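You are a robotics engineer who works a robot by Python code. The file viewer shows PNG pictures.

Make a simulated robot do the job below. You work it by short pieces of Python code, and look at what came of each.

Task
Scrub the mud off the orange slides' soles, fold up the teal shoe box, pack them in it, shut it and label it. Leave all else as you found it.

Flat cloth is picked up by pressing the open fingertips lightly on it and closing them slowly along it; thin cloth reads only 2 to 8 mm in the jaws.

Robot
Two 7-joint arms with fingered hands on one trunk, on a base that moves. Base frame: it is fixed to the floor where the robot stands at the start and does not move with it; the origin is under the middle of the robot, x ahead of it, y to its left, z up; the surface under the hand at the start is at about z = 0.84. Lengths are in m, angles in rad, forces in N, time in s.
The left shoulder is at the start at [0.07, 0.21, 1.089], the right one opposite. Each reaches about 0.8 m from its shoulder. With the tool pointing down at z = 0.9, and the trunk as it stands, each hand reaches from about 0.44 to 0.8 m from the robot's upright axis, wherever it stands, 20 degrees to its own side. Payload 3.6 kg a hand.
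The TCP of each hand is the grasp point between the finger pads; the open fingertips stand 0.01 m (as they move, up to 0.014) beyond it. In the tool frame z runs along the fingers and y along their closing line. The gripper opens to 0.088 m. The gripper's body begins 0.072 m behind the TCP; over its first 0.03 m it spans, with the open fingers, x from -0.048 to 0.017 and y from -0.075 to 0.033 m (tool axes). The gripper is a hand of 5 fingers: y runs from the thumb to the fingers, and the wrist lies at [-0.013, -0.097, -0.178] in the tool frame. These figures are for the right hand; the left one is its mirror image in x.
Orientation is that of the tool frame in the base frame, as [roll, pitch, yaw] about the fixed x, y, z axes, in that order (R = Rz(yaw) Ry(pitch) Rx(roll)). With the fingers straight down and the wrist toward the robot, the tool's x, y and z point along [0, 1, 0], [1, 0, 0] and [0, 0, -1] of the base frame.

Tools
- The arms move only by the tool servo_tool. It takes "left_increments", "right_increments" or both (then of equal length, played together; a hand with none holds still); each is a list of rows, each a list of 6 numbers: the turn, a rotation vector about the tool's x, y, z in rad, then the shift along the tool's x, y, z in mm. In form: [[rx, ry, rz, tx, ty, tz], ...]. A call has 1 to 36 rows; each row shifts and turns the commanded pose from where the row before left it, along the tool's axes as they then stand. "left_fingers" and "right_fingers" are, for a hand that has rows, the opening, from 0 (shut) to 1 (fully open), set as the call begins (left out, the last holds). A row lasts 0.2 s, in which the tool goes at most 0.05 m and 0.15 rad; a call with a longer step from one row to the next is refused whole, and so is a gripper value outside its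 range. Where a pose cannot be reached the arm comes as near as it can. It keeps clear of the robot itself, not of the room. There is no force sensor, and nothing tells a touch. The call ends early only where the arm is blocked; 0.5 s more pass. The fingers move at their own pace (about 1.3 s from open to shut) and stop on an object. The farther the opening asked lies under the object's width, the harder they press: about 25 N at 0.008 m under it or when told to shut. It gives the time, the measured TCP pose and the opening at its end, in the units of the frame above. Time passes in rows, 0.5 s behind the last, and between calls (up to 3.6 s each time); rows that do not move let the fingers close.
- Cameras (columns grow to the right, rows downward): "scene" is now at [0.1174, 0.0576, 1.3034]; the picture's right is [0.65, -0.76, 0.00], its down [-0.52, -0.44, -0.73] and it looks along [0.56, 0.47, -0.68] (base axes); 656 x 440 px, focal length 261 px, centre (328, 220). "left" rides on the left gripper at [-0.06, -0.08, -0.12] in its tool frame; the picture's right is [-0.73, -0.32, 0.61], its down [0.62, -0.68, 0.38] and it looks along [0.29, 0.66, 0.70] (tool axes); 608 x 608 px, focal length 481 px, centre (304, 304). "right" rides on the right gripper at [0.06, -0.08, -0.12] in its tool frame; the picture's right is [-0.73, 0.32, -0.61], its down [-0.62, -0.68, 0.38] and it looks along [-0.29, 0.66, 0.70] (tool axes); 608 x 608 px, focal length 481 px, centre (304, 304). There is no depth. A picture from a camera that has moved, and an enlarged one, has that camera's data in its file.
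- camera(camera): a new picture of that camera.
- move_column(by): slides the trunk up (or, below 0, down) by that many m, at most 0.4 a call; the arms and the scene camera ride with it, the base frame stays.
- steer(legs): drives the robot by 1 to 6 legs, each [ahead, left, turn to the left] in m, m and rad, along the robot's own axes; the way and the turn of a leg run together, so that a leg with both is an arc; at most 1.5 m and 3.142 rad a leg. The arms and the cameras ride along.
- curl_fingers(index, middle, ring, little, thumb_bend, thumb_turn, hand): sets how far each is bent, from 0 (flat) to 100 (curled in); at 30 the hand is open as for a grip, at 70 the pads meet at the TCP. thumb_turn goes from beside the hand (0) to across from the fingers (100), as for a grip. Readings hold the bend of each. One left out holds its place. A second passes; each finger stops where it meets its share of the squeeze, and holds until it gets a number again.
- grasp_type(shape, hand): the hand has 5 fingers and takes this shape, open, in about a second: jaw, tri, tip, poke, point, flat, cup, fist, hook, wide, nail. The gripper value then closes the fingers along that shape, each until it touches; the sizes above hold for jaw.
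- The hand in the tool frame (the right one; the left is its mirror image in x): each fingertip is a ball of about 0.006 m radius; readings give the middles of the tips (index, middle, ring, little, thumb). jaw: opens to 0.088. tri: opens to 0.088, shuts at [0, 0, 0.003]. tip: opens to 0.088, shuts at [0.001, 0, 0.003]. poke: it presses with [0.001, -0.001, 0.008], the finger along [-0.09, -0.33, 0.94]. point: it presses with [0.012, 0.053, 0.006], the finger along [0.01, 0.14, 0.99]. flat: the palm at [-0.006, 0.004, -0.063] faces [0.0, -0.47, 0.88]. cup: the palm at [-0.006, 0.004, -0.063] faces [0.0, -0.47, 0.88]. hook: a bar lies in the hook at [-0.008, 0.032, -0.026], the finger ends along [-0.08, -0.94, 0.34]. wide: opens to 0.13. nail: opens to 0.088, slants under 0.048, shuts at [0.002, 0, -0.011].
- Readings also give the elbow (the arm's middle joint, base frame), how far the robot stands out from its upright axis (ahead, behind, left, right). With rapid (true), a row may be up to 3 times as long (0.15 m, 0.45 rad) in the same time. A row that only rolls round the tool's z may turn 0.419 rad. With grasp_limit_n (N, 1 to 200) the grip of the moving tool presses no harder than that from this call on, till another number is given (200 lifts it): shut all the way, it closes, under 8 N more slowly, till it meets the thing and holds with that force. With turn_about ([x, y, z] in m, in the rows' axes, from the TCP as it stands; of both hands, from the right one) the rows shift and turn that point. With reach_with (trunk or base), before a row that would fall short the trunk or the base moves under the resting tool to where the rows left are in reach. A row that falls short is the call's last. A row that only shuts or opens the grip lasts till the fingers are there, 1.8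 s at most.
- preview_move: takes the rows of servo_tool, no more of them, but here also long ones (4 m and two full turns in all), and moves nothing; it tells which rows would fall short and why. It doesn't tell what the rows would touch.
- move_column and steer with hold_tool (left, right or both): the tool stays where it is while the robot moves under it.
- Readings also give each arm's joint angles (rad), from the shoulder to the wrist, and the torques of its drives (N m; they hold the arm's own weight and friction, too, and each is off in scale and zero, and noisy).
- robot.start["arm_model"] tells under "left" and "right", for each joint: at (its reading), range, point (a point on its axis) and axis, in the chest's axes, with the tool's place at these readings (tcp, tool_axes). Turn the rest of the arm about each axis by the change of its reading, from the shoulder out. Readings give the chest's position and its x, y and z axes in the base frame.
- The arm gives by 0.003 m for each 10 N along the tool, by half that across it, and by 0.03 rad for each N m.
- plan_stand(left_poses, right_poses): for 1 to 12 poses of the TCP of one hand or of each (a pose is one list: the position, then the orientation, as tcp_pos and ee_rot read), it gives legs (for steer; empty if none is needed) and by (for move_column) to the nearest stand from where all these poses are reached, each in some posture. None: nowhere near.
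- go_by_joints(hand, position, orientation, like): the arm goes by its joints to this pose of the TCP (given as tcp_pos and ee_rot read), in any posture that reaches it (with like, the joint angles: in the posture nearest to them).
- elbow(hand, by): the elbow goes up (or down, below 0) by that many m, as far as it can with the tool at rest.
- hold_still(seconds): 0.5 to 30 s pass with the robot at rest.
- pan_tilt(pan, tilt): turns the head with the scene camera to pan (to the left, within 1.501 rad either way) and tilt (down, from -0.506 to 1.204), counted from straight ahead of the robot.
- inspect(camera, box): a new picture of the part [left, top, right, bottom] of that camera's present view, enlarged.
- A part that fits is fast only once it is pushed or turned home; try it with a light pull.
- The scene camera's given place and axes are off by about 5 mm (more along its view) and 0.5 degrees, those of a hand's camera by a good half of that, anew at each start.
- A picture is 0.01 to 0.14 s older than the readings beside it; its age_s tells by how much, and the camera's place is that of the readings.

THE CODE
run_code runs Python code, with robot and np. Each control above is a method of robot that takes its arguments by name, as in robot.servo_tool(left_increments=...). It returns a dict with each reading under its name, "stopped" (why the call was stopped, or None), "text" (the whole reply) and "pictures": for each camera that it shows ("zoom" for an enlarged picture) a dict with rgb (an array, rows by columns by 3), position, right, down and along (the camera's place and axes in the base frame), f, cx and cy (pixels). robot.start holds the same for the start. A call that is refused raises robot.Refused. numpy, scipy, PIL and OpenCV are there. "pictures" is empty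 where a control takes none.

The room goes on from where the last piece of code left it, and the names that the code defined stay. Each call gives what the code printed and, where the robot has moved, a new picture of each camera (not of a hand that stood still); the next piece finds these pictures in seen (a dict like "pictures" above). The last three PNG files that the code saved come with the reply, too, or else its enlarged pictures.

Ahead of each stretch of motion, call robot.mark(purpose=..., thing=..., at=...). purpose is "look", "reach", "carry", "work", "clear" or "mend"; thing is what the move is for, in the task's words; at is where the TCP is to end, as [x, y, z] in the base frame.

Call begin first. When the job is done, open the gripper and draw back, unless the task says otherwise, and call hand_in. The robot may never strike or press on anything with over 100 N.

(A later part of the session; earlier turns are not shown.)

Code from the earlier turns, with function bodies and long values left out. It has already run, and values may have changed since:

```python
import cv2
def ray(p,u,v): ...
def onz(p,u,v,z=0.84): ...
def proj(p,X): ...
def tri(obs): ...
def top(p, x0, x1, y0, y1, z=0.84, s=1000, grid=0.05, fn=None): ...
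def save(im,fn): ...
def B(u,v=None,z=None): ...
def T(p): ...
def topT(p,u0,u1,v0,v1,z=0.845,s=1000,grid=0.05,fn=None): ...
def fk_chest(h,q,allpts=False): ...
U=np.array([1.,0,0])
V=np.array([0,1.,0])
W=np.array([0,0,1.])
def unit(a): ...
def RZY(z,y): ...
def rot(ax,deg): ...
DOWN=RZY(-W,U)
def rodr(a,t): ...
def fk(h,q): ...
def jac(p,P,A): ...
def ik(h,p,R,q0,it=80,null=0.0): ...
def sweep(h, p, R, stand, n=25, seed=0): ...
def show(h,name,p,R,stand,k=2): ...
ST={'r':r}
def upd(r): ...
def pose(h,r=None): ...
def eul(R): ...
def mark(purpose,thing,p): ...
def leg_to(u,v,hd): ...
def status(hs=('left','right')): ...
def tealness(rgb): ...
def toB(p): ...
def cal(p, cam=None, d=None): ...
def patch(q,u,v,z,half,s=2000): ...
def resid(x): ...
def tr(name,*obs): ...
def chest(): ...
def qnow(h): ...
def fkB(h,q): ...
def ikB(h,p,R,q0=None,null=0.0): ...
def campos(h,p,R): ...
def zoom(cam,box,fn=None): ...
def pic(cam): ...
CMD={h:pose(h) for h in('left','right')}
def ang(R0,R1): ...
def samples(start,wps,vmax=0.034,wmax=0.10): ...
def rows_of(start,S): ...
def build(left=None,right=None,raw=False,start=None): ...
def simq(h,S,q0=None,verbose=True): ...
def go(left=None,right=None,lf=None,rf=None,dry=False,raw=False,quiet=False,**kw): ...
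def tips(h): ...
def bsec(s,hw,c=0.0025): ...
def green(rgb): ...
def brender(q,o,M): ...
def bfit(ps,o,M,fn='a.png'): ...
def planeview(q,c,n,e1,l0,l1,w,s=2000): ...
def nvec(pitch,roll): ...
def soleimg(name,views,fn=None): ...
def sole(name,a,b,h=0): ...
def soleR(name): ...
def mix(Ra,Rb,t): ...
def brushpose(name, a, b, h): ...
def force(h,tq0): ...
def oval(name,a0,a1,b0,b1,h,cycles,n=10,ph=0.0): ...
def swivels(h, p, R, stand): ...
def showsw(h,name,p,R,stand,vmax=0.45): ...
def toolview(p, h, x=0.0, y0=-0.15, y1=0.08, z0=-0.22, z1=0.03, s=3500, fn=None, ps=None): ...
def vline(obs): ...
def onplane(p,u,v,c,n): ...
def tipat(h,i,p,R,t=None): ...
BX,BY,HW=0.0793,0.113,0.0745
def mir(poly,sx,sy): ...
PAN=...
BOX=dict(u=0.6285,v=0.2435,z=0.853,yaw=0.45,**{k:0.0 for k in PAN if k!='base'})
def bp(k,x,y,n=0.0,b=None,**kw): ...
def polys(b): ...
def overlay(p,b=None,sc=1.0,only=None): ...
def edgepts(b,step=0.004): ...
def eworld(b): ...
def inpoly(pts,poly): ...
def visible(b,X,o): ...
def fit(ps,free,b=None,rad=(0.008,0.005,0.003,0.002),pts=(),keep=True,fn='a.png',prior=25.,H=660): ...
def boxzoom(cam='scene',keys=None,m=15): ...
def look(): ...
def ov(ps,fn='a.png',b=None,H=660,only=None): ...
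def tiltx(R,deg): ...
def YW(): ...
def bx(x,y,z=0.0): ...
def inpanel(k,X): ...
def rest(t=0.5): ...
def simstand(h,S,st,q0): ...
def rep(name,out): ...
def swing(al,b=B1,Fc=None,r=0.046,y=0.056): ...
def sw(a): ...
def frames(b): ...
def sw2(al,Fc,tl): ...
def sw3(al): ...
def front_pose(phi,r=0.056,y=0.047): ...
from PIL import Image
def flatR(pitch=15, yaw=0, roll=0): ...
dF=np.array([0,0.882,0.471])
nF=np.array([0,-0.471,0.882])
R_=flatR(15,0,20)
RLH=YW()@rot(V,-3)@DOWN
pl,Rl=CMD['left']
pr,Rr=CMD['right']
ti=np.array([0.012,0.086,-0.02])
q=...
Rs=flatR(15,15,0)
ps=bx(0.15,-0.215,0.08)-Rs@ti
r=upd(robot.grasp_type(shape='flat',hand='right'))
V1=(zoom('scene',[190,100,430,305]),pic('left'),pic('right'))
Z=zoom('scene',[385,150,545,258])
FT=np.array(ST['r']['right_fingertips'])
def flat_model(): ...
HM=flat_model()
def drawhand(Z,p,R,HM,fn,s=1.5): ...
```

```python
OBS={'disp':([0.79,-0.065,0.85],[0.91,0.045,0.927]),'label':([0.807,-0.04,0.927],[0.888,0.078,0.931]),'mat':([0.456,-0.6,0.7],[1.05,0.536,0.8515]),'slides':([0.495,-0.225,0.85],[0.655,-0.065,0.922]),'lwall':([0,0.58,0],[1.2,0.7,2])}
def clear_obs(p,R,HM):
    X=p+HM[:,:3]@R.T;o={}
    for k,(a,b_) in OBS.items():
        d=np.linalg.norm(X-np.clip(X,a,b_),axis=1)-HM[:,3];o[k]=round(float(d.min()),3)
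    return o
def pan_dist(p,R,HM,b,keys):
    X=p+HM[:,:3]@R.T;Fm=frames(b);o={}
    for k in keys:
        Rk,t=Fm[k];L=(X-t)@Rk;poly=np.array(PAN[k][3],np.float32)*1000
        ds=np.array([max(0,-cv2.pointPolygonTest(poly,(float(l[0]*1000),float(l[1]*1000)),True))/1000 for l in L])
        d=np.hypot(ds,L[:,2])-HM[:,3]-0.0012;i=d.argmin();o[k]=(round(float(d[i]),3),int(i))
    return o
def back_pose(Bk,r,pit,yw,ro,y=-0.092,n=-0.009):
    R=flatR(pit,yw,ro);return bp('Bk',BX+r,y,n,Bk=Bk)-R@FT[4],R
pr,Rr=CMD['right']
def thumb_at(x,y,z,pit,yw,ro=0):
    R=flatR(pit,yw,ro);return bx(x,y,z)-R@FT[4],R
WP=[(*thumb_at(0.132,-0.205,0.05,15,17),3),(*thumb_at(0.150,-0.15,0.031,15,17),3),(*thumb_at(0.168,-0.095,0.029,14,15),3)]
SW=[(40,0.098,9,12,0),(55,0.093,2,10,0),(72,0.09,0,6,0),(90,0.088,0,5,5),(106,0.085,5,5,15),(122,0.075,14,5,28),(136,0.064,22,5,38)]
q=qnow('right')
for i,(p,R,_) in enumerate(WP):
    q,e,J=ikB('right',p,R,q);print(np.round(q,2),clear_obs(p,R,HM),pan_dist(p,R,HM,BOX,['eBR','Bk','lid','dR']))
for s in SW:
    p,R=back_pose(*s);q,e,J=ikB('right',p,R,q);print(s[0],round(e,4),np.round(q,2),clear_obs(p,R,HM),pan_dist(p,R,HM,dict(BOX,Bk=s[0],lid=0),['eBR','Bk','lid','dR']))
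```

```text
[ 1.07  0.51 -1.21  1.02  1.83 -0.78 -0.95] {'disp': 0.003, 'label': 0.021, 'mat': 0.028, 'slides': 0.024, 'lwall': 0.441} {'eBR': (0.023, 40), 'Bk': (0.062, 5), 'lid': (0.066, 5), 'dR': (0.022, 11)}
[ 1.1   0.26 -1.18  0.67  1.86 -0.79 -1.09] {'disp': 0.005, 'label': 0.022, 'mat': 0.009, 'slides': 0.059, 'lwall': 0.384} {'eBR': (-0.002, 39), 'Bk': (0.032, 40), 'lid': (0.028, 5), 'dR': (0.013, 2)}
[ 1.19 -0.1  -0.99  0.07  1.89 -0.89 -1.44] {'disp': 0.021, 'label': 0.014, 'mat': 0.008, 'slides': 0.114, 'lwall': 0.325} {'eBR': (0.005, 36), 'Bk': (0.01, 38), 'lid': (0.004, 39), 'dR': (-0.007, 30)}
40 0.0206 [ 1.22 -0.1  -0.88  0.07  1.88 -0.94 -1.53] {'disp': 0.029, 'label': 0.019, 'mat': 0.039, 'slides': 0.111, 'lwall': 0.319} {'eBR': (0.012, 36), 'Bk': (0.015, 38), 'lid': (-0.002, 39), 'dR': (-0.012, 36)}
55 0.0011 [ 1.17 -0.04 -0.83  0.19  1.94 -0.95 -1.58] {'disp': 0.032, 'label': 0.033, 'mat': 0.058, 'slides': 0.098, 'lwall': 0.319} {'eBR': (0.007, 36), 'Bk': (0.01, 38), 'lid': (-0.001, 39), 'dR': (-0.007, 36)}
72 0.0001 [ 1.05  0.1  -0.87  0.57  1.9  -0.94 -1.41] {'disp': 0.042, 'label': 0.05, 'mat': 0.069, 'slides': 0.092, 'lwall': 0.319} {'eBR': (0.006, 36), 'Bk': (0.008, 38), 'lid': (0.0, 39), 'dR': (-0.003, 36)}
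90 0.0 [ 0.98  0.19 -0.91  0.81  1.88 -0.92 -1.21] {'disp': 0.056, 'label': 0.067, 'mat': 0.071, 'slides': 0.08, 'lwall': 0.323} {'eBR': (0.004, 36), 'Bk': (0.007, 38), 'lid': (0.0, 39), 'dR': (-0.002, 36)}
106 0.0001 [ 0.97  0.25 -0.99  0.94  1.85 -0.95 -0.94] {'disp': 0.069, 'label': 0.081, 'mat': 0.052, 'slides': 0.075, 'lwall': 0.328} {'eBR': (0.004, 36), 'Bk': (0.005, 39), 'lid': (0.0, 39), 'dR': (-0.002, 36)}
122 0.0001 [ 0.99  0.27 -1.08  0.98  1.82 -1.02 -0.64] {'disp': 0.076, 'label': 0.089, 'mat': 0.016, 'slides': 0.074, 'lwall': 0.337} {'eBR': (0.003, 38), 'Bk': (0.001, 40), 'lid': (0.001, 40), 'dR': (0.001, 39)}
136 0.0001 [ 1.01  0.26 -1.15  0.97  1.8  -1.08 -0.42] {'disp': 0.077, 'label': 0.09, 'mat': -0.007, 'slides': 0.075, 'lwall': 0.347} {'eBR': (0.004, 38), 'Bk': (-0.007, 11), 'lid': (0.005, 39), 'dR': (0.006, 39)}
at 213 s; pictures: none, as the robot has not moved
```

```python
from scipy.optimize import minimize
def pan_dist_raw(p,R,HM,b,keys):
    X=p+HM[:,:3]@R.T;Fm=frames(b);o={}
    for k in keys:
        Rk,t=Fm[k];L=(X-t)@Rk;poly=np.array(PAN[k][3],np.float32)*1000
        ds=np.array([max(0,-cv2.pointPolygonTest(poly,(float(l[0]*1000),float(l[1]*1000)),True))/1000 for l in L])
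        o[k]=np.where(ds>0,np.hypot(ds,np.minimum(L[:,2],0)),-L[:,2])-HM[:,3]-0.0012
    return o
def obs_raw(p,R,HM):
    X=p+HM[:,:3]@R.T
    return {k:(np.linalg.norm(X-np.clip(X,a,b_),axis=1)-HM[:,3]).min() for k,(a,b_) in OBS.items()}
shR=ikB('right',*CMD['right'],qnow('right'))[2][1]
wr=lambda p,R:p+R@np.array([-0.013,-0.097,-0.178])
print(shR,[round(np.linalg.norm(wr(p,R)-shR),3) for p,R,_ in WP])
def cost(x,Bk,r0,xp):
    r,pit,yw,ro,y,n=x[0]/1000,x[1],x[2],x[3],x[4]/1000,x[5]/1000
    p,R=back_pose(Bk,r,pit,yw,ro,y,n);D=pan_dist_raw(p,R,HM,dict(BOX,Bk=Bk,lid=0),['eBR','Bk','lid','dR']);O=obs_raw(p,R,HM)
    m=min(D['Bk'].min(),D['lid'].min())*1000
    c=4*m**2+0.5*(np.minimum(D['eBR'].min()*1000,1)-1)**2+0.25*(np.minimum(D['dR'].min()*1000,0))**2
    c+=sum((min(v*1000,10)-10)**2 for v in O.values())+0.05*(x[0]-r0)**2+0.1*(x[4]+90)**2
    c+=max(0,(np.linalg.norm(wr(p,R)-shR)-0.578)*1000)**2+0.3*(x[5]+9)**2
    c+=0.02*((x[1:4]-xp[1:4])**2).sum()
    return c
xp=np.array([100,15,20,0,-92,-9.]);SOL=[]
for Bk,r0 in [(28,100),(40,98),(55,95),(72,92),(90,88),(106,82),(122,70),(138,62)]:
    s=minimize(cost,xp,args=(Bk,r0,xp),method='Powell',options=dict(maxfev=900,xtol=0.1,ftol=1e-3));xp=s.x;SOL.append((Bk,xp))
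    p,R=back_pose(Bk,xp[0]/1000,*xp[1:4],xp[4]/1000,xp[5]/1000);q,e,J=ikB('right',p,R,qnow('right'))
    print(Bk,np.round(xp,1),round(e,4),np.round(q,2),clear_obs(p,R,HM),pan_dist(p,R,HM,dict(BOX,Bk=Bk,lid=0),['eBR','Bk','lid','dR']))
```

```text
[ 0.2393 -0.2368  1.1871] [np.float64(0.551), np.float64(0.584), np.float64(0.621)]
28 [ 96.3   9.9  28.4  -3.5 -99.6  -8.6] 0.0 [ 1.09  0.21 -1.25  0.75  1.69 -0.5  -0.8 ] {'disp': 0.035, 'label': 0.035, 'mat': 0.022, 'slides': 0.079, 'lwall': 0.341} {'eBR': (0.0, 36), 'Bk': (0.009, 38), 'lid': (0.0, 39), 'dR': (-0.008, 38)}
40 [ 97.6  -2.3  24.4  -7.7 -93.7 -10.6] 0.0001 [ 0.98  0.18 -1.01  0.75  1.89 -0.47 -1.29] {'disp': 0.037, 'label': 0.039, 'mat': 0.04, 'slides': 0.061, 'lwall': 0.331} {'eBR': (-0.0, 36), 'Bk': (0.009, 38), 'lid': (0.0, 39), 'dR': (-0.005, 37)}
55 [ 95.3  -8.9  17.5  -9.5 -92.8  -9.6] 0.0002 [ 0.93  0.17 -0.88  0.75  2.03 -0.59 -1.57] {'disp': 0.041, 'label': 0.046, 'mat': 0.043, 'slides': 0.056, 'lwall': 0.327} {'eBR': (0.0, 36), 'Bk': (0.008, 38), 'lid': (0.0, 39), 'dR': (-0.003, 36)}
72 [ 92.  -10.2   9.3  -9.4 -91.6  -8.9] 0.0001 [ 0.95  0.17 -0.88  0.75  2.09 -0.73 -1.64] {'disp': 0.042, 'label': 0.056, 'mat': 0.052, 'slides': 0.061, 'lwall': 0.323} {'eBR': (0.001, 36), 'Bk': (0.007, 38), 'lid': (0.0, 39), 'dR': (-0.001, 36)}
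90 [ 88.8  -7.4   4.3  -9.6 -90.7  -8.7] 0.0 [ 0.95  0.24 -0.96  0.89  2.05 -0.75 -1.53] {'disp': 0.059, 'label': 0.072, 'mat': 0.064, 'slides': 0.064, 'lwall': 0.322} {'eBR': (0.001, 36), 'Bk': (0.005, 38), 'lid': (0.0, 39), 'dR': (-0.001, 36)}
106 [ 84.3  -2.    2.5 -10.  -90.1  -8.5] 0.0001 [ 0.97  0.31 -1.07  1.06  1.95 -0.7  -1.35] {'disp': 0.081, 'label': 0.094, 'mat': 0.07, 'slides': 0.067, 'lwall': 0.323} {'eBR': (0.001, 36), 'Bk': (0.003, 38), 'lid': (0.0, 39), 'dR': (-0.0, 37)}
122 [ 70.    1.6  -3.2 -10.4 -90.   -8.3] 0.0001 [ 0.98  0.27 -1.1   0.99  1.96 -0.79 -1.43] {'disp': 0.076, 'label': 0.089, 'mat': 0.054, 'slides': 0.069, 'lwall': 0.321} {'eBR': (0.001, 36), 'Bk': (0.0, 40), 'lid': (0.001, 40), 'dR': (0.003, 39)}
138 [ 62.    2.8  -4.2 -10.5 -90.   -8.3] 0.0001 [ 0.96  0.27 -1.12  1.    1.95 -0.79 -1.44] {'disp': 0.077, 'label': 0.091, 'mat': 0.039, 'slides': 0.062, 'lwall': 0.322} {'eBR': (0.001, 36), 'Bk': (0.0, 40), 'lid': (0.007, 40), 'dR': (0.01, 39)}
at 213 s; pictures: none, as the robot has not moved
```

```python
WP=[(*thumb_at(0.122,-0.222,0.068,16,18),2),(*thumb_at(0.138,-0.188,0.044,15,21),2),(*thumb_at(0.157,-0.148,0.032,13,24),2),(*thumb_at(0.169,-0.100,0.029,11,26),3)]
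S=go(right=WP,dry=True)['right']
for p,R in S: print(np.round(inpanel('base',p+R@FT[4]),3),clear_obs(p,R,HM),pan_dist(p,R,HM,BOX,['eBR','Bk','lid','dR']))
```

```text
right 9 rows, max 23.7 0.033
 sim right err 0.0001 margin 0.53 q [ 1.09  0.12 -1.17  0.56  1.81 -0.61 -1.  ] elbow v -0.31..-0.15 zmin 1.05
every row is in reach
[ 0.117 -0.239  0.08 ] {'disp': 0.003, 'label': 0.012, 'mat': 0.057, 'slides': 0.052, 'lwall': 0.477} {'eBR': (0.047, 5), 'Bk': (0.098, 5), 'lid': (0.1, 11), 'dR': (0.045, 11)}
[ 0.122 -0.222  0.068] {'disp': 0.004, 'label': 0.015, 'mat': 0.045, 'slides': 0.041, 'lwall': 0.46} {'eBR': (0.034, 5), 'Bk': (0.08, 5), 'lid': (0.083, 11), 'dR': (0.03, 11)}
[ 0.129 -0.206  0.055] {'disp': 0.007, 'label': 0.021, 'mat': 0.033, 'slides': 0.031, 'lwall': 0.444} {'eBR': (0.026, 5), 'Bk': (0.064, 5), 'lid': (0.068, 5), 'dR': (0.021, 11)}
[ 0.138 -0.188  0.044] {'disp': 0.007, 'label': 0.025, 'mat': 0.022, 'slides': 0.031, 'lwall': 0.427} {'eBR': (0.01, 40), 'Bk': (0.052, 5), 'lid': (0.053, 5), 'dR': (0.014, 5)}
[ 0.148 -0.168  0.036] {'disp': 0.007, 'label': 0.024, 'mat': 0.015, 'slides': 0.045, 'lwall': 0.407} {'eBR': (0.002, 40), 'Bk': (0.047, 5), 'lid': (0.04, 5), 'dR': (0.014, 4)}
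[ 0.157 -0.148  0.032] {'disp': 0.009, 'label': 0.025, 'mat': 0.012, 'slides': 0.062, 'lwall': 0.387} {'eBR': (0.003, 38), 'Bk': (0.031, 40), 'lid': (0.032, 5), 'dR': (0.01, 40)}
[ 0.162 -0.128  0.03 ] {'disp': 0.017, 'label': 0.028, 'mat': 0.011, 'slides': 0.067, 'lwall': 0.367} {'eBR': (-0.002, 36), 'Bk': (0.017, 40), 'lid': (0.02, 40), 'dR': (0.003, 40)}
[ 0.167 -0.11   0.029] {'disp': 0.023, 'label': 0.031, 'mat': 0.01, 'slides': 0.076, 'lwall': 0.349} {'eBR': (-0.003, 36), 'Bk': (0.012, 39), 'lid': (0.008, 40), 'dR': (-0.002, 38)}
[ 0.169 -0.1    0.029] {'disp': 0.029, 'label': 0.034, 'mat': 0.01, 'slides': 0.081, 'lwall': 0.339} {'eBR': (-0.002, 36), 'Bk': (0.009, 38), 'lid': (0.006, 39), 'dR': (-0.003, 37)}
at 213 s; pictures: scene
```

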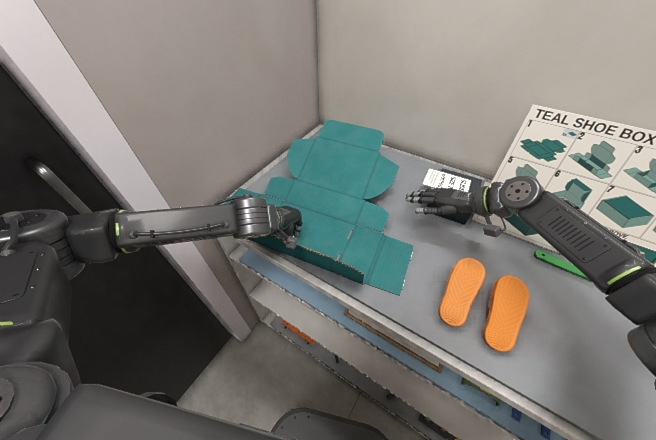

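```python
WP=[(*thumb_at(0.114,-0.219,0.07,16,17),2),(*thumb_at(0.134,-0.185,0.046,15,20),2),(*thumb_at(0.157,-0.145,0.032,13,23),2),(*thumb_at(0.169,-0.097,0.029,11,26),3)]
S=build(right=WP)['right']
print([clear_obs(p,R,HM)['disp'] for p,R in S])
mark('reach','teal shoe box: back wall',WP[-1][0])
pl,Rl=CMD['left']
go(right=WP,left=[(pl+[0,0,-0.003],None,3)])
V1=(zoom('scene',[220,100,460,305]),pic('left'),pic('right'))
b=fit(V1,['u','v','yaw','F','Bk','lid','eBR','dR'],rad=(0.008,0.005,0.003,0.002))
```

```text
[0.007, 0.013, 0.014, 0.012, 0.009, 0.009, 0.017, 0.024, 0.031]
left t 215.3 at [0.5171 0.2944 0.8651] dev mm [-3.9  1.   7.6] deg [ 0.2 -0.4 -0.1] open 0.0029 q [1.098, 1.011, -1.499, 2.005, 0.576, -0.955, 1.079] el [0.17 0.45 1.1 ] tq [1.26, 2.64, -0.74, 0.88, 0.73, -0.43, -0.04]
right t 215.3 at [0.7565 0.1694 0.8338] dev mm [-0.6  3.9  1.4] deg [ 0.5 -0.3  0.5] open 0.0 q [1.086, 0.094, -1.112, 0.525, 1.789, -0.625, -1.037] el [ 0.5  -0.14  1.06] tq [16.72, -2.22, 2.45, 3.02, 0.51, 0.35, 0.03]
fit {'u': (np.float64(0.5493), 0.1), 'v': (np.float64(0.2773), 0.1), 'yaw': (np.float64(8.6), 0.0), 'F': (np.float64(81.1), 0.1), 'Bk': (np.float64(35.5), 0.3), 'lid': (np.float64(-2.6), 0.7), 'eBR': (np.float64(2.2), 0.4), 'dR': (np.float64(2.1), 0.6)}
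at 215 s; pictures: scene, right, a.png, b.png
```

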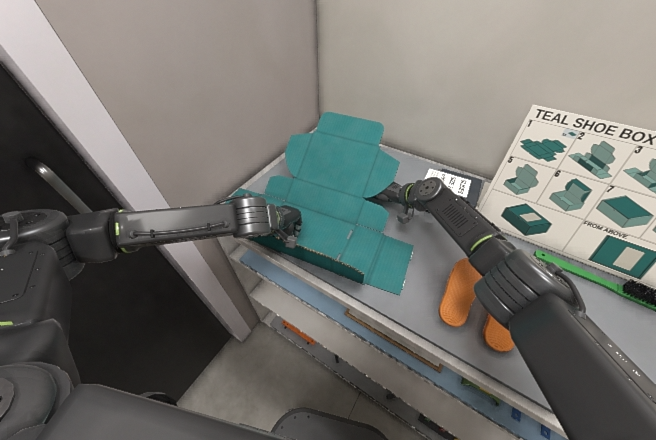

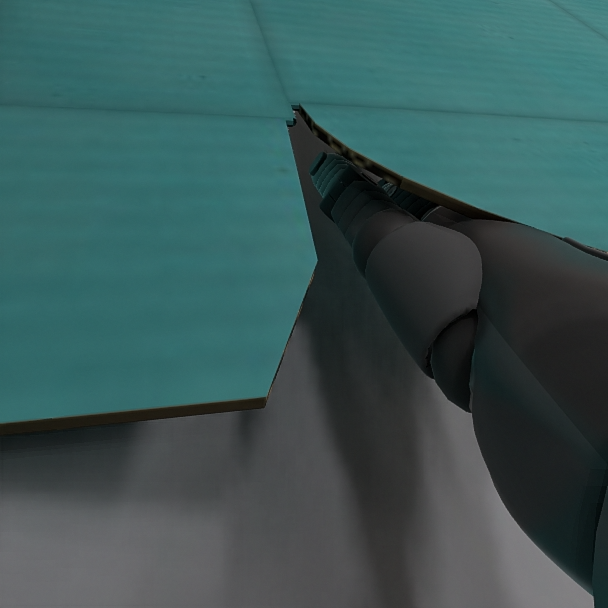

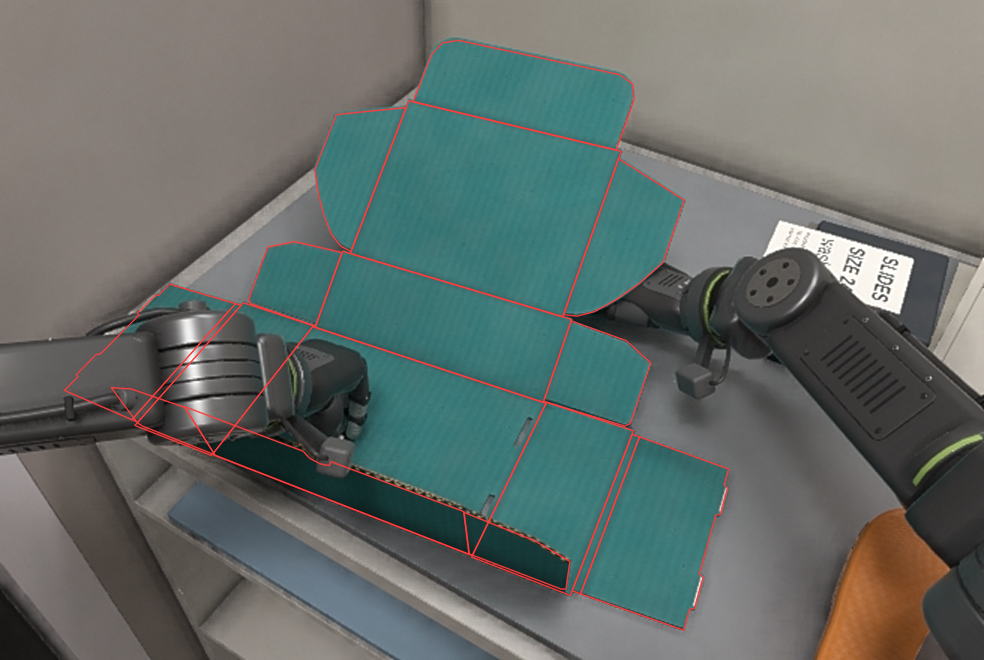

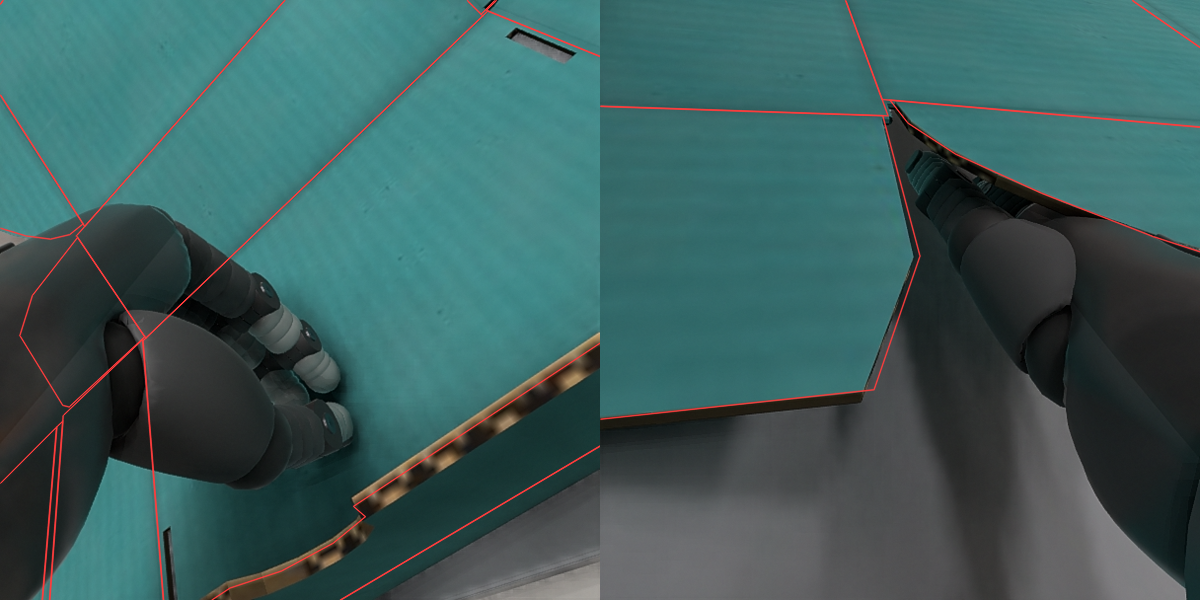

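```python
def sol_pose(Bk,dy=0.0):
    Bs=[s[0] for s in SOL];X=np.array([s[1] for s in SOL]);x=np.array([np.interp(Bk,Bs,X[:,j]) for j in range(6)])
    return back_pose(Bk,x[0]/1000,*x[1:4],x[4]/1000+dy,x[5]/1000)
mark('work','teal shoe box: back wall',sol_pose(106)[0])
go(right=[(*sol_pose(40),3),(*sol_pose(55),2),(*sol_pose(72),2),(*sol_pose(90),2),(*sol_pose(106),2)])
print(ST['r']['right_fingertips'])
V1=(zoom('scene',[190,60,460,300]),pic('left'),pic('right'))
b=fit(V1,['u','v','yaw','F','Bk','lid','eBR','dR'],b=dict(BOX,Bk=102,lid=8,dR=5),rad=(0.02,0.012,0.008,0.005,0.003,0.002))
```

```text
right t 218.1 at [0.6758 0.1868 0.8909] dev mm [1.1 3.8 2.6] deg [0.5 0.3 0.3] open 0.0808 q [0.953, 0.297, -1.031, 1.054, 1.925, -0.721, -1.351] el [ 0.5  -0.21  1.03] tq [13.4, -1.3, 2.77, 3.57, 0.47, -0.21, -0.09]
[[0.0102, 0.0811, -0.0211], [-0.0089, 0.0863, -0.0127], [-0.0269, 0.0819, -0.0196], [-0.0463, 0.0631, -0.0298], [0.0325, 0.0476, -0.0396]]
fit {'u': (np.float64(0.5483), 0.1), 'v': (np.float64(0.277), 0.1), 'yaw': (np.float64(8.5), 0.0), 'F': (np.float64(81.3), 0.1), 'Bk': (np.float64(101.3), 0.1), 'lid': (np.float64(1.9), 0.1), 'eBR': (np.float64(2.4), 0.2), 'dR': (np.float64(1.3), 0.3)}
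at 218 s; pictures: scene, right, left, a.png, b.png
```

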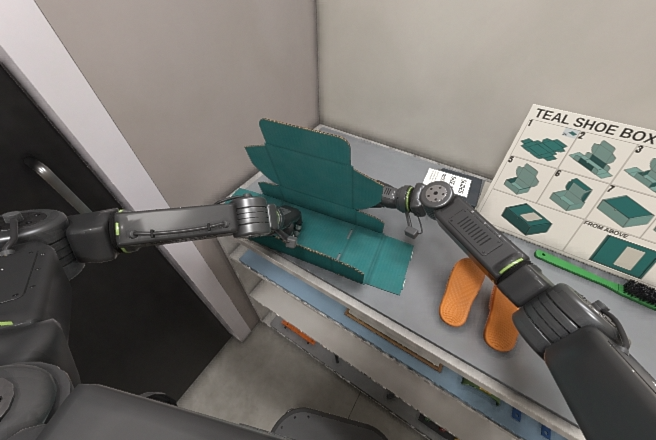

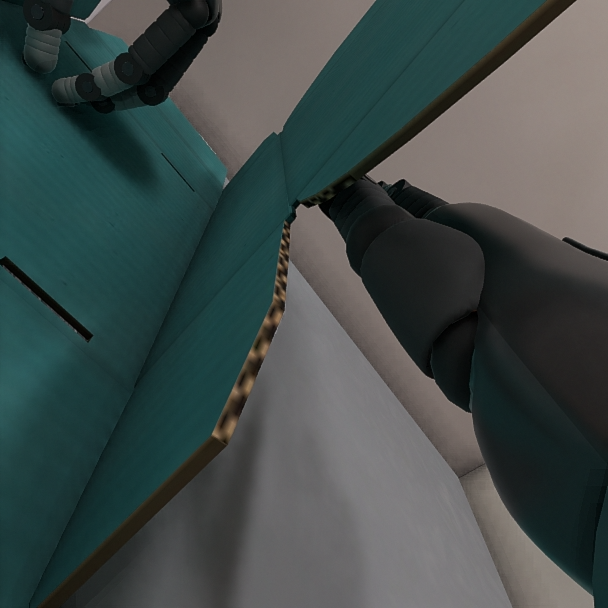

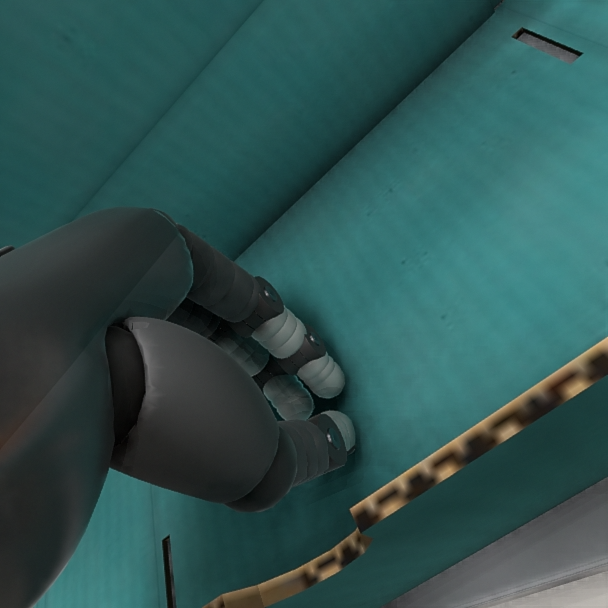

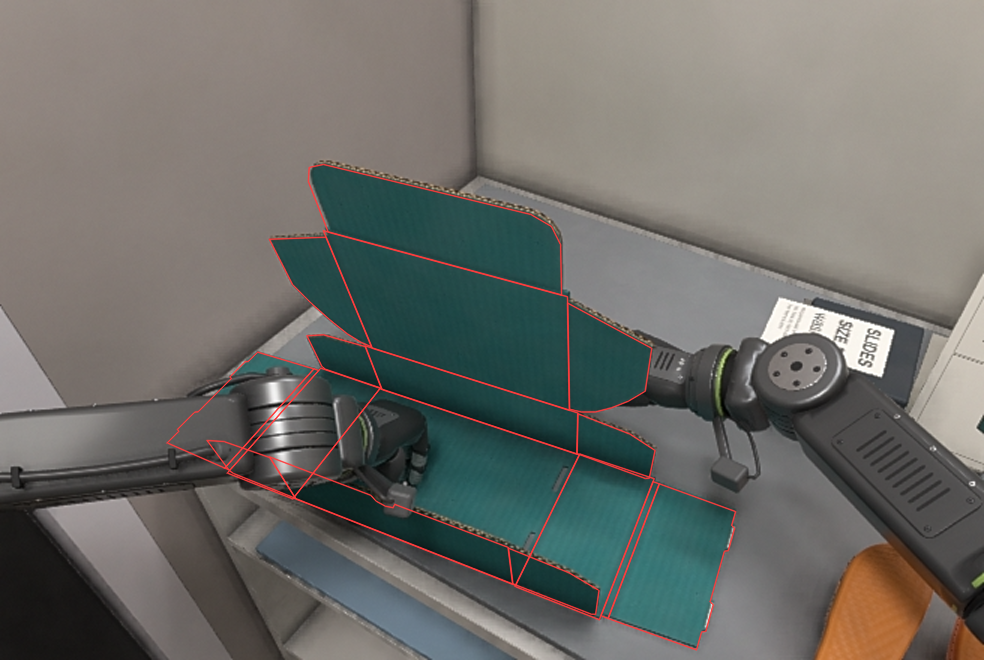

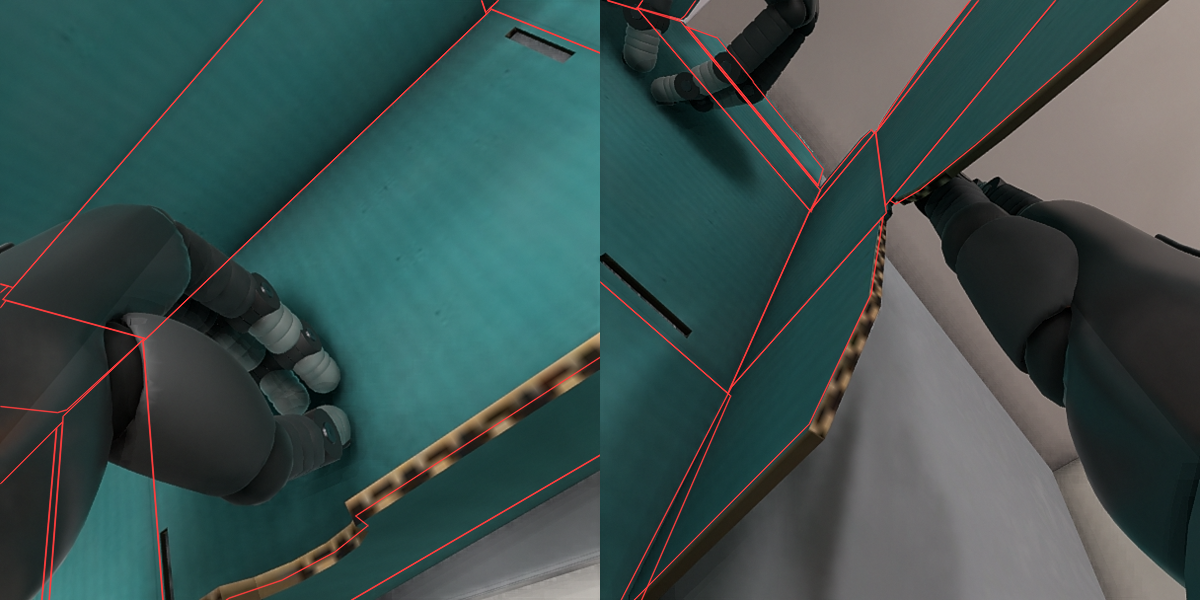

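```python
mark('work','teal shoe box: back wall',sol_pose(144)[0])
go(right=[(*sol_pose(122),2),(*sol_pose(134),2),(*sol_pose(144),2)])
print(ST['r']['right_fingertips'],pose('left')[0])
V1=(zoom('scene',[150,60,440,320]),pic('left'),pic('right'))
b=fit(V1,['u','v','yaw','Bk','lid','tuck','eBR','dR'],b=dict(BOX,Bk=135,lid=-5),rad=(0.02,0.012,0.008,0.005,0.003,0.002))
```

```text
right t 220.0 at [0.6461 0.1825 0.8535] dev mm [-0.   2.6  3.2] deg [1.1 0.5 0.4] open 0.0808 q [0.927, 0.267, -1.059, 1.016, 1.906, -0.806, -1.431] el [ 0.49 -0.2   1.02] tq [10.38, -3.06, 0.44, 3.45, -0.12, -0.74, -0.28]
[[0.0102, 0.0811, -0.0211], [-0.0089, 0.0863, -0.0127], [-0.0269, 0.0819, -0.0196], [-0.0463, 0.0631, -0.0298], [0.0319, 0.0496, -0.0402]] [0.5158 0.2927 0.864 ]
fit {'u': (np.float64(0.5493), 0.1), 'v': (np.float64(0.2778), 0.2), 'yaw': (np.float64(8.2), 0.0), 'Bk': (np.float64(135.1), 0.1), 'lid': (np.float64(-3.8), 0.1), 'tuck': (np.float64(2.1), 0.2), 'eBR': (np.float64(1.1), 0.2), 'dR': (np.float64(3.7), 0.2)}
at 220 s; pictures: scene, right, a.png, b.png
```

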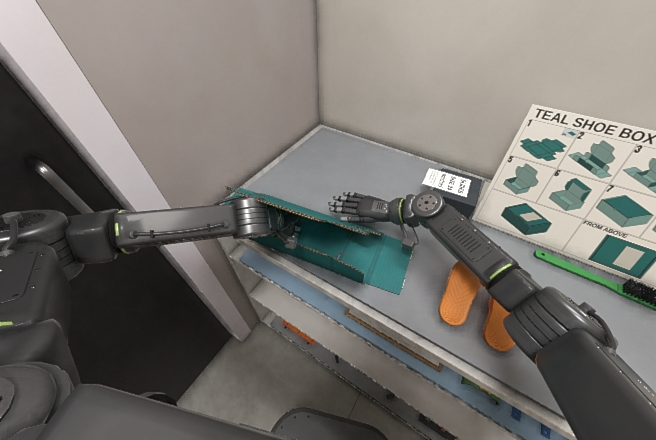

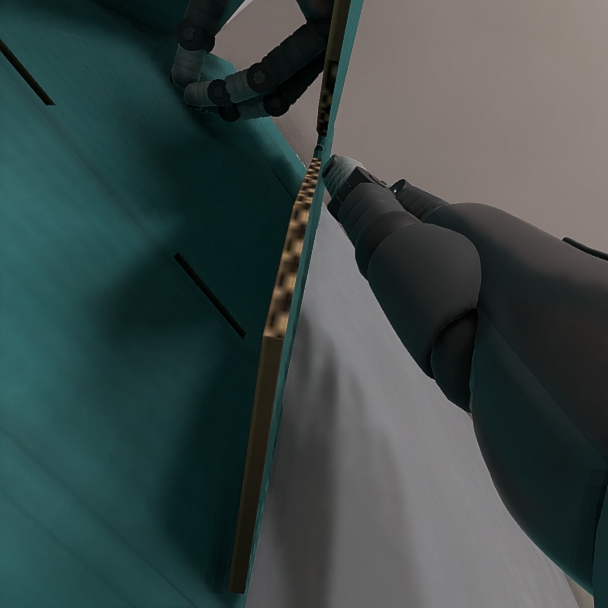

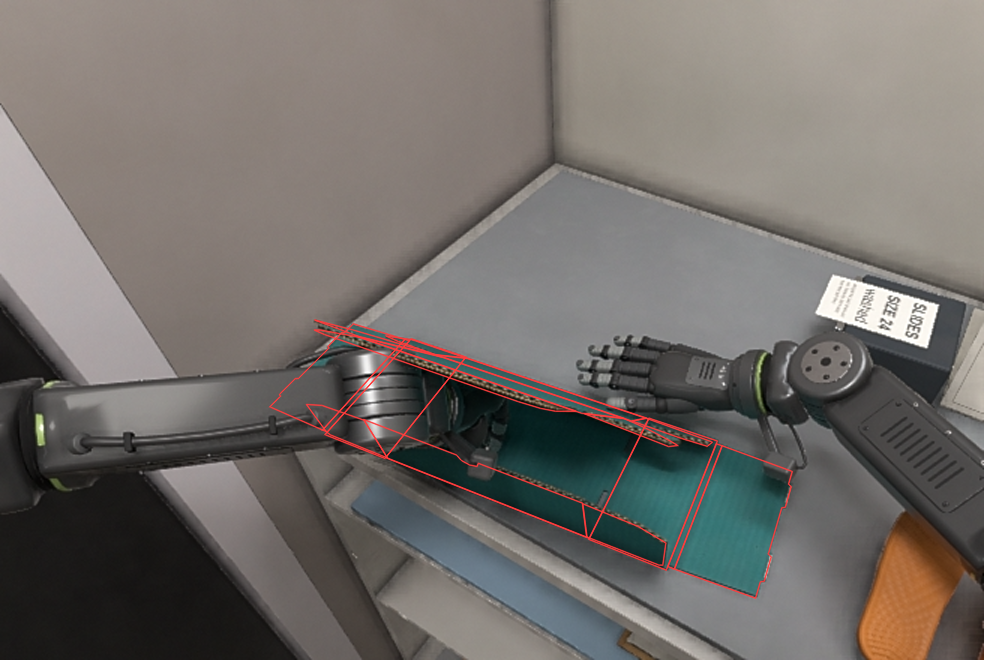

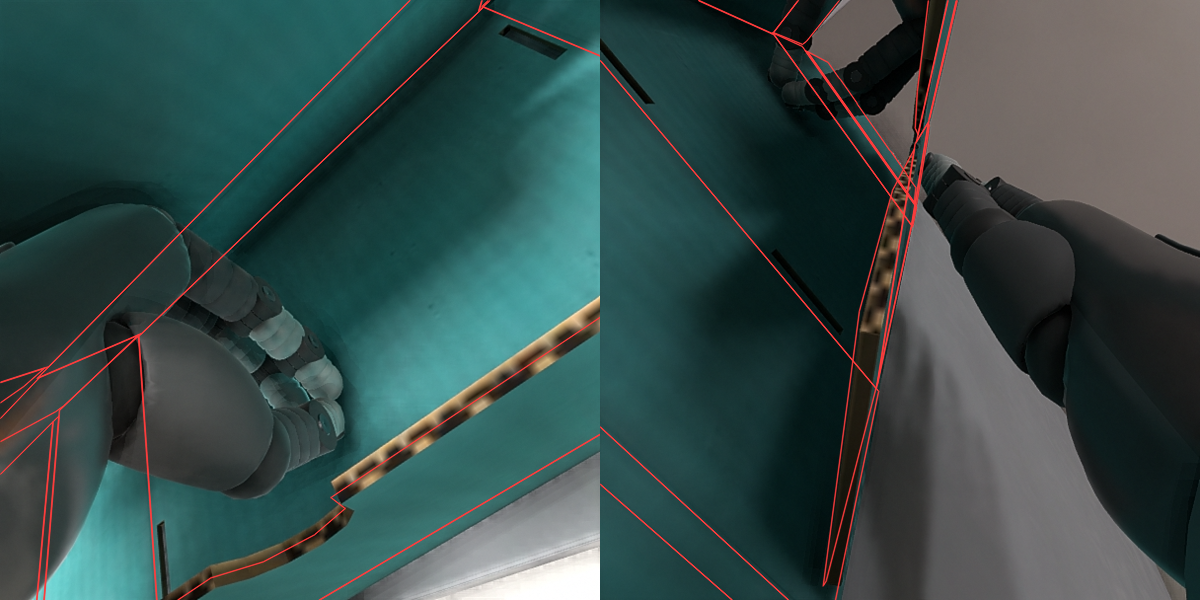

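```python
go(right=[(*sol_pose(150),2)])
rest(30)
V1=(zoom('scene',[150,60,440,320]),pic('left'),pic('right'))
b=fit(V1,['u','v','yaw','Bk','lid','tuck','eBR','dR'],b=dict(BOX,Bk=139,lid=-10),rad=(0.012,0.008,0.005,0.003,0.002))
print(pose('left')[0],pose('right')[0]-CMD['right'][0],ST['r']['right_fingertips'][4])
```

```text
right t 221.0 at [0.6432 0.1821 0.8524] dev mm [0.7 2.4 7.1] deg [1.1 0.8 0.4] open 0.0808 q [0.916, 0.271, -1.056, 1.025, 1.908, -0.803, -1.428] el [ 0.49 -0.21  1.02] tq [7.17, -3.58, -1.65, 3.68, -0.8, -1.2, -0.45]
fit {'u': (np.float64(0.5488), 0.1), 'v': (np.float64(0.2798), 0.1), 'yaw': (np.float64(7.9), 0.0), 'Bk': (np.float64(143.1), 0.1), 'lid': (np.float64(-16.1), 0.2), 'tuck': (np.float64(6.2), 0.2), 'eBR': (np.float64(-2.7), 0.3), 'dR': (np.float64(0.9), 0.2)}
[0.517  0.294  0.8631] [0.0001 0.0022 0.0037] [0.0234, 0.0499, -0.0405]
at 251 s; pictures: scene, right, a.png, b.png
```

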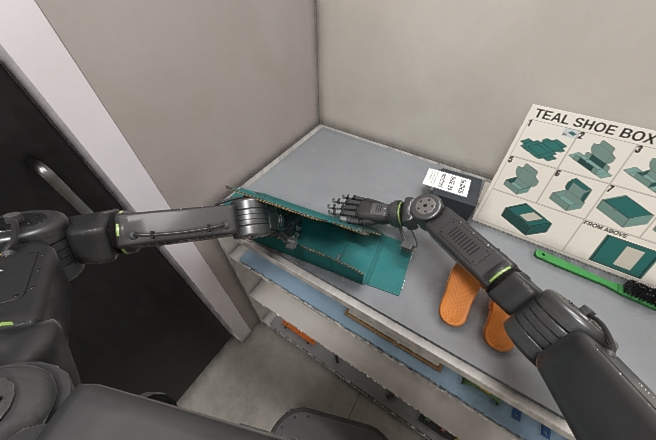

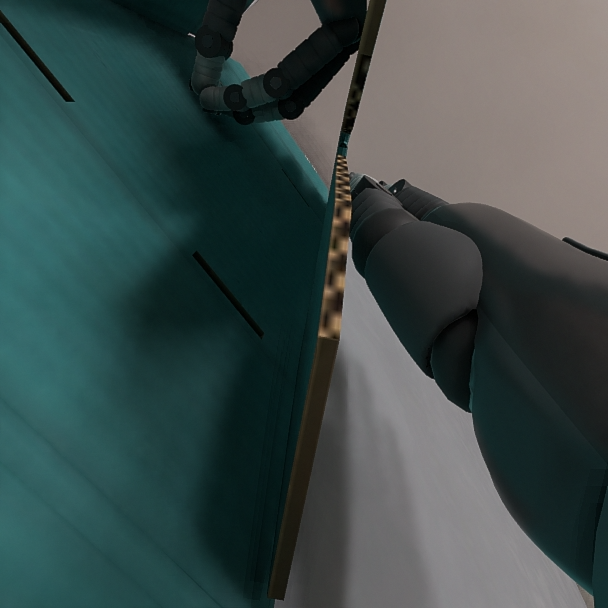

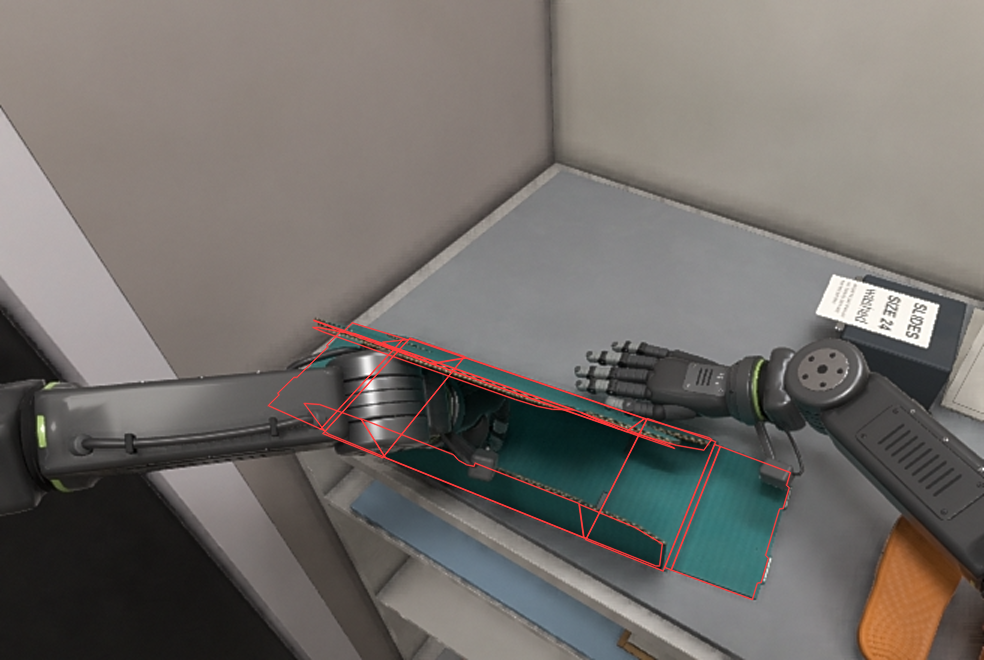

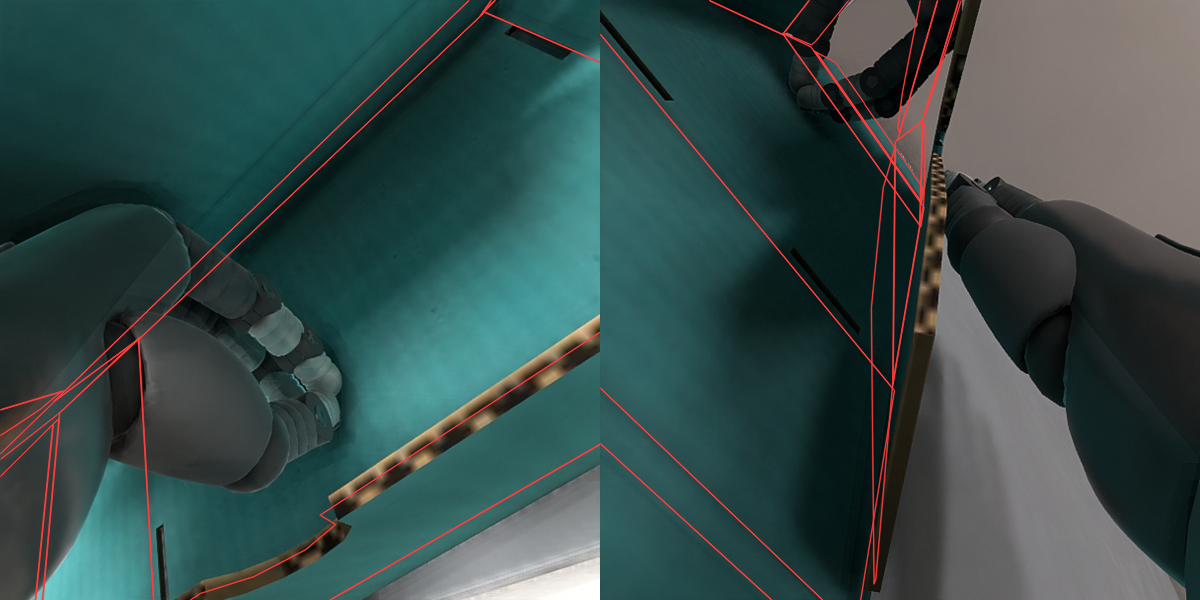

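```python
BOX.update(Bk=134,lid=-4,tuck=0,eBR=0,dR=0,yaw=8.2,v=0.278)
rest(30)
mark('clear','teal shoe box: back wall',sol_pose(66)[0])
go(right=[(*sol_pose(128),2),(*sol_pose(106),2),(*sol_pose(86),2),(*back_pose(66,0.085,-5,4,-5,y=-0.11),3)])
V1=(zoom('scene',[190,60,460,300]),pic('left'),pic('right'))
print(ST['r']['right_fingertips'])
b=fit(V1,['u','v','yaw','F','Bk','lid','tuck','eBR','dR'],b=dict(BOX,Bk=80,lid=0),rad=(0.03,0.02,0.012,0.008,0.005,0.003,0.002))
```

```text
right t 284.3 at [0.7274 0.175  0.8756] dev mm [-1.3  2.5  1.6] deg [ 0.6 -0.3  0.4] open 0.0808 q [1.061, 0.082, -0.846, 0.436, 2.073, -0.979, -1.702] el [ 0.5  -0.15  1.05] tq [15.05, -1.02, 1.43, 4.05, 0.66, 0.0, 0.08]
[[0.0102, 0.0811, -0.0211], [-0.0088, 0.0854, -0.0133], [-0.0269, 0.0819, -0.0196], [-0.0463, 0.0631, -0.0298], [0.0342, 0.0479, -0.0384]]
fit {'u': (np.float64(0.5488), 0.1), 'v': (np.float64(0.2771), 0.1), 'yaw': (np.float64(7.9), 0.0), 'F': (np.float64(80.5), 0.1), 'Bk': (np.float64(72.5), 0.1), 'lid': (np.float64(0.0), 0.2), 'tuck': (np.float64(5.7), 0.4), 'eBR': (np.float64(-0.3), 0.2), 'dR': (np.float64(2.3), 0.4)}
at 284 s; pictures: scene, right, a.png, b.png
```

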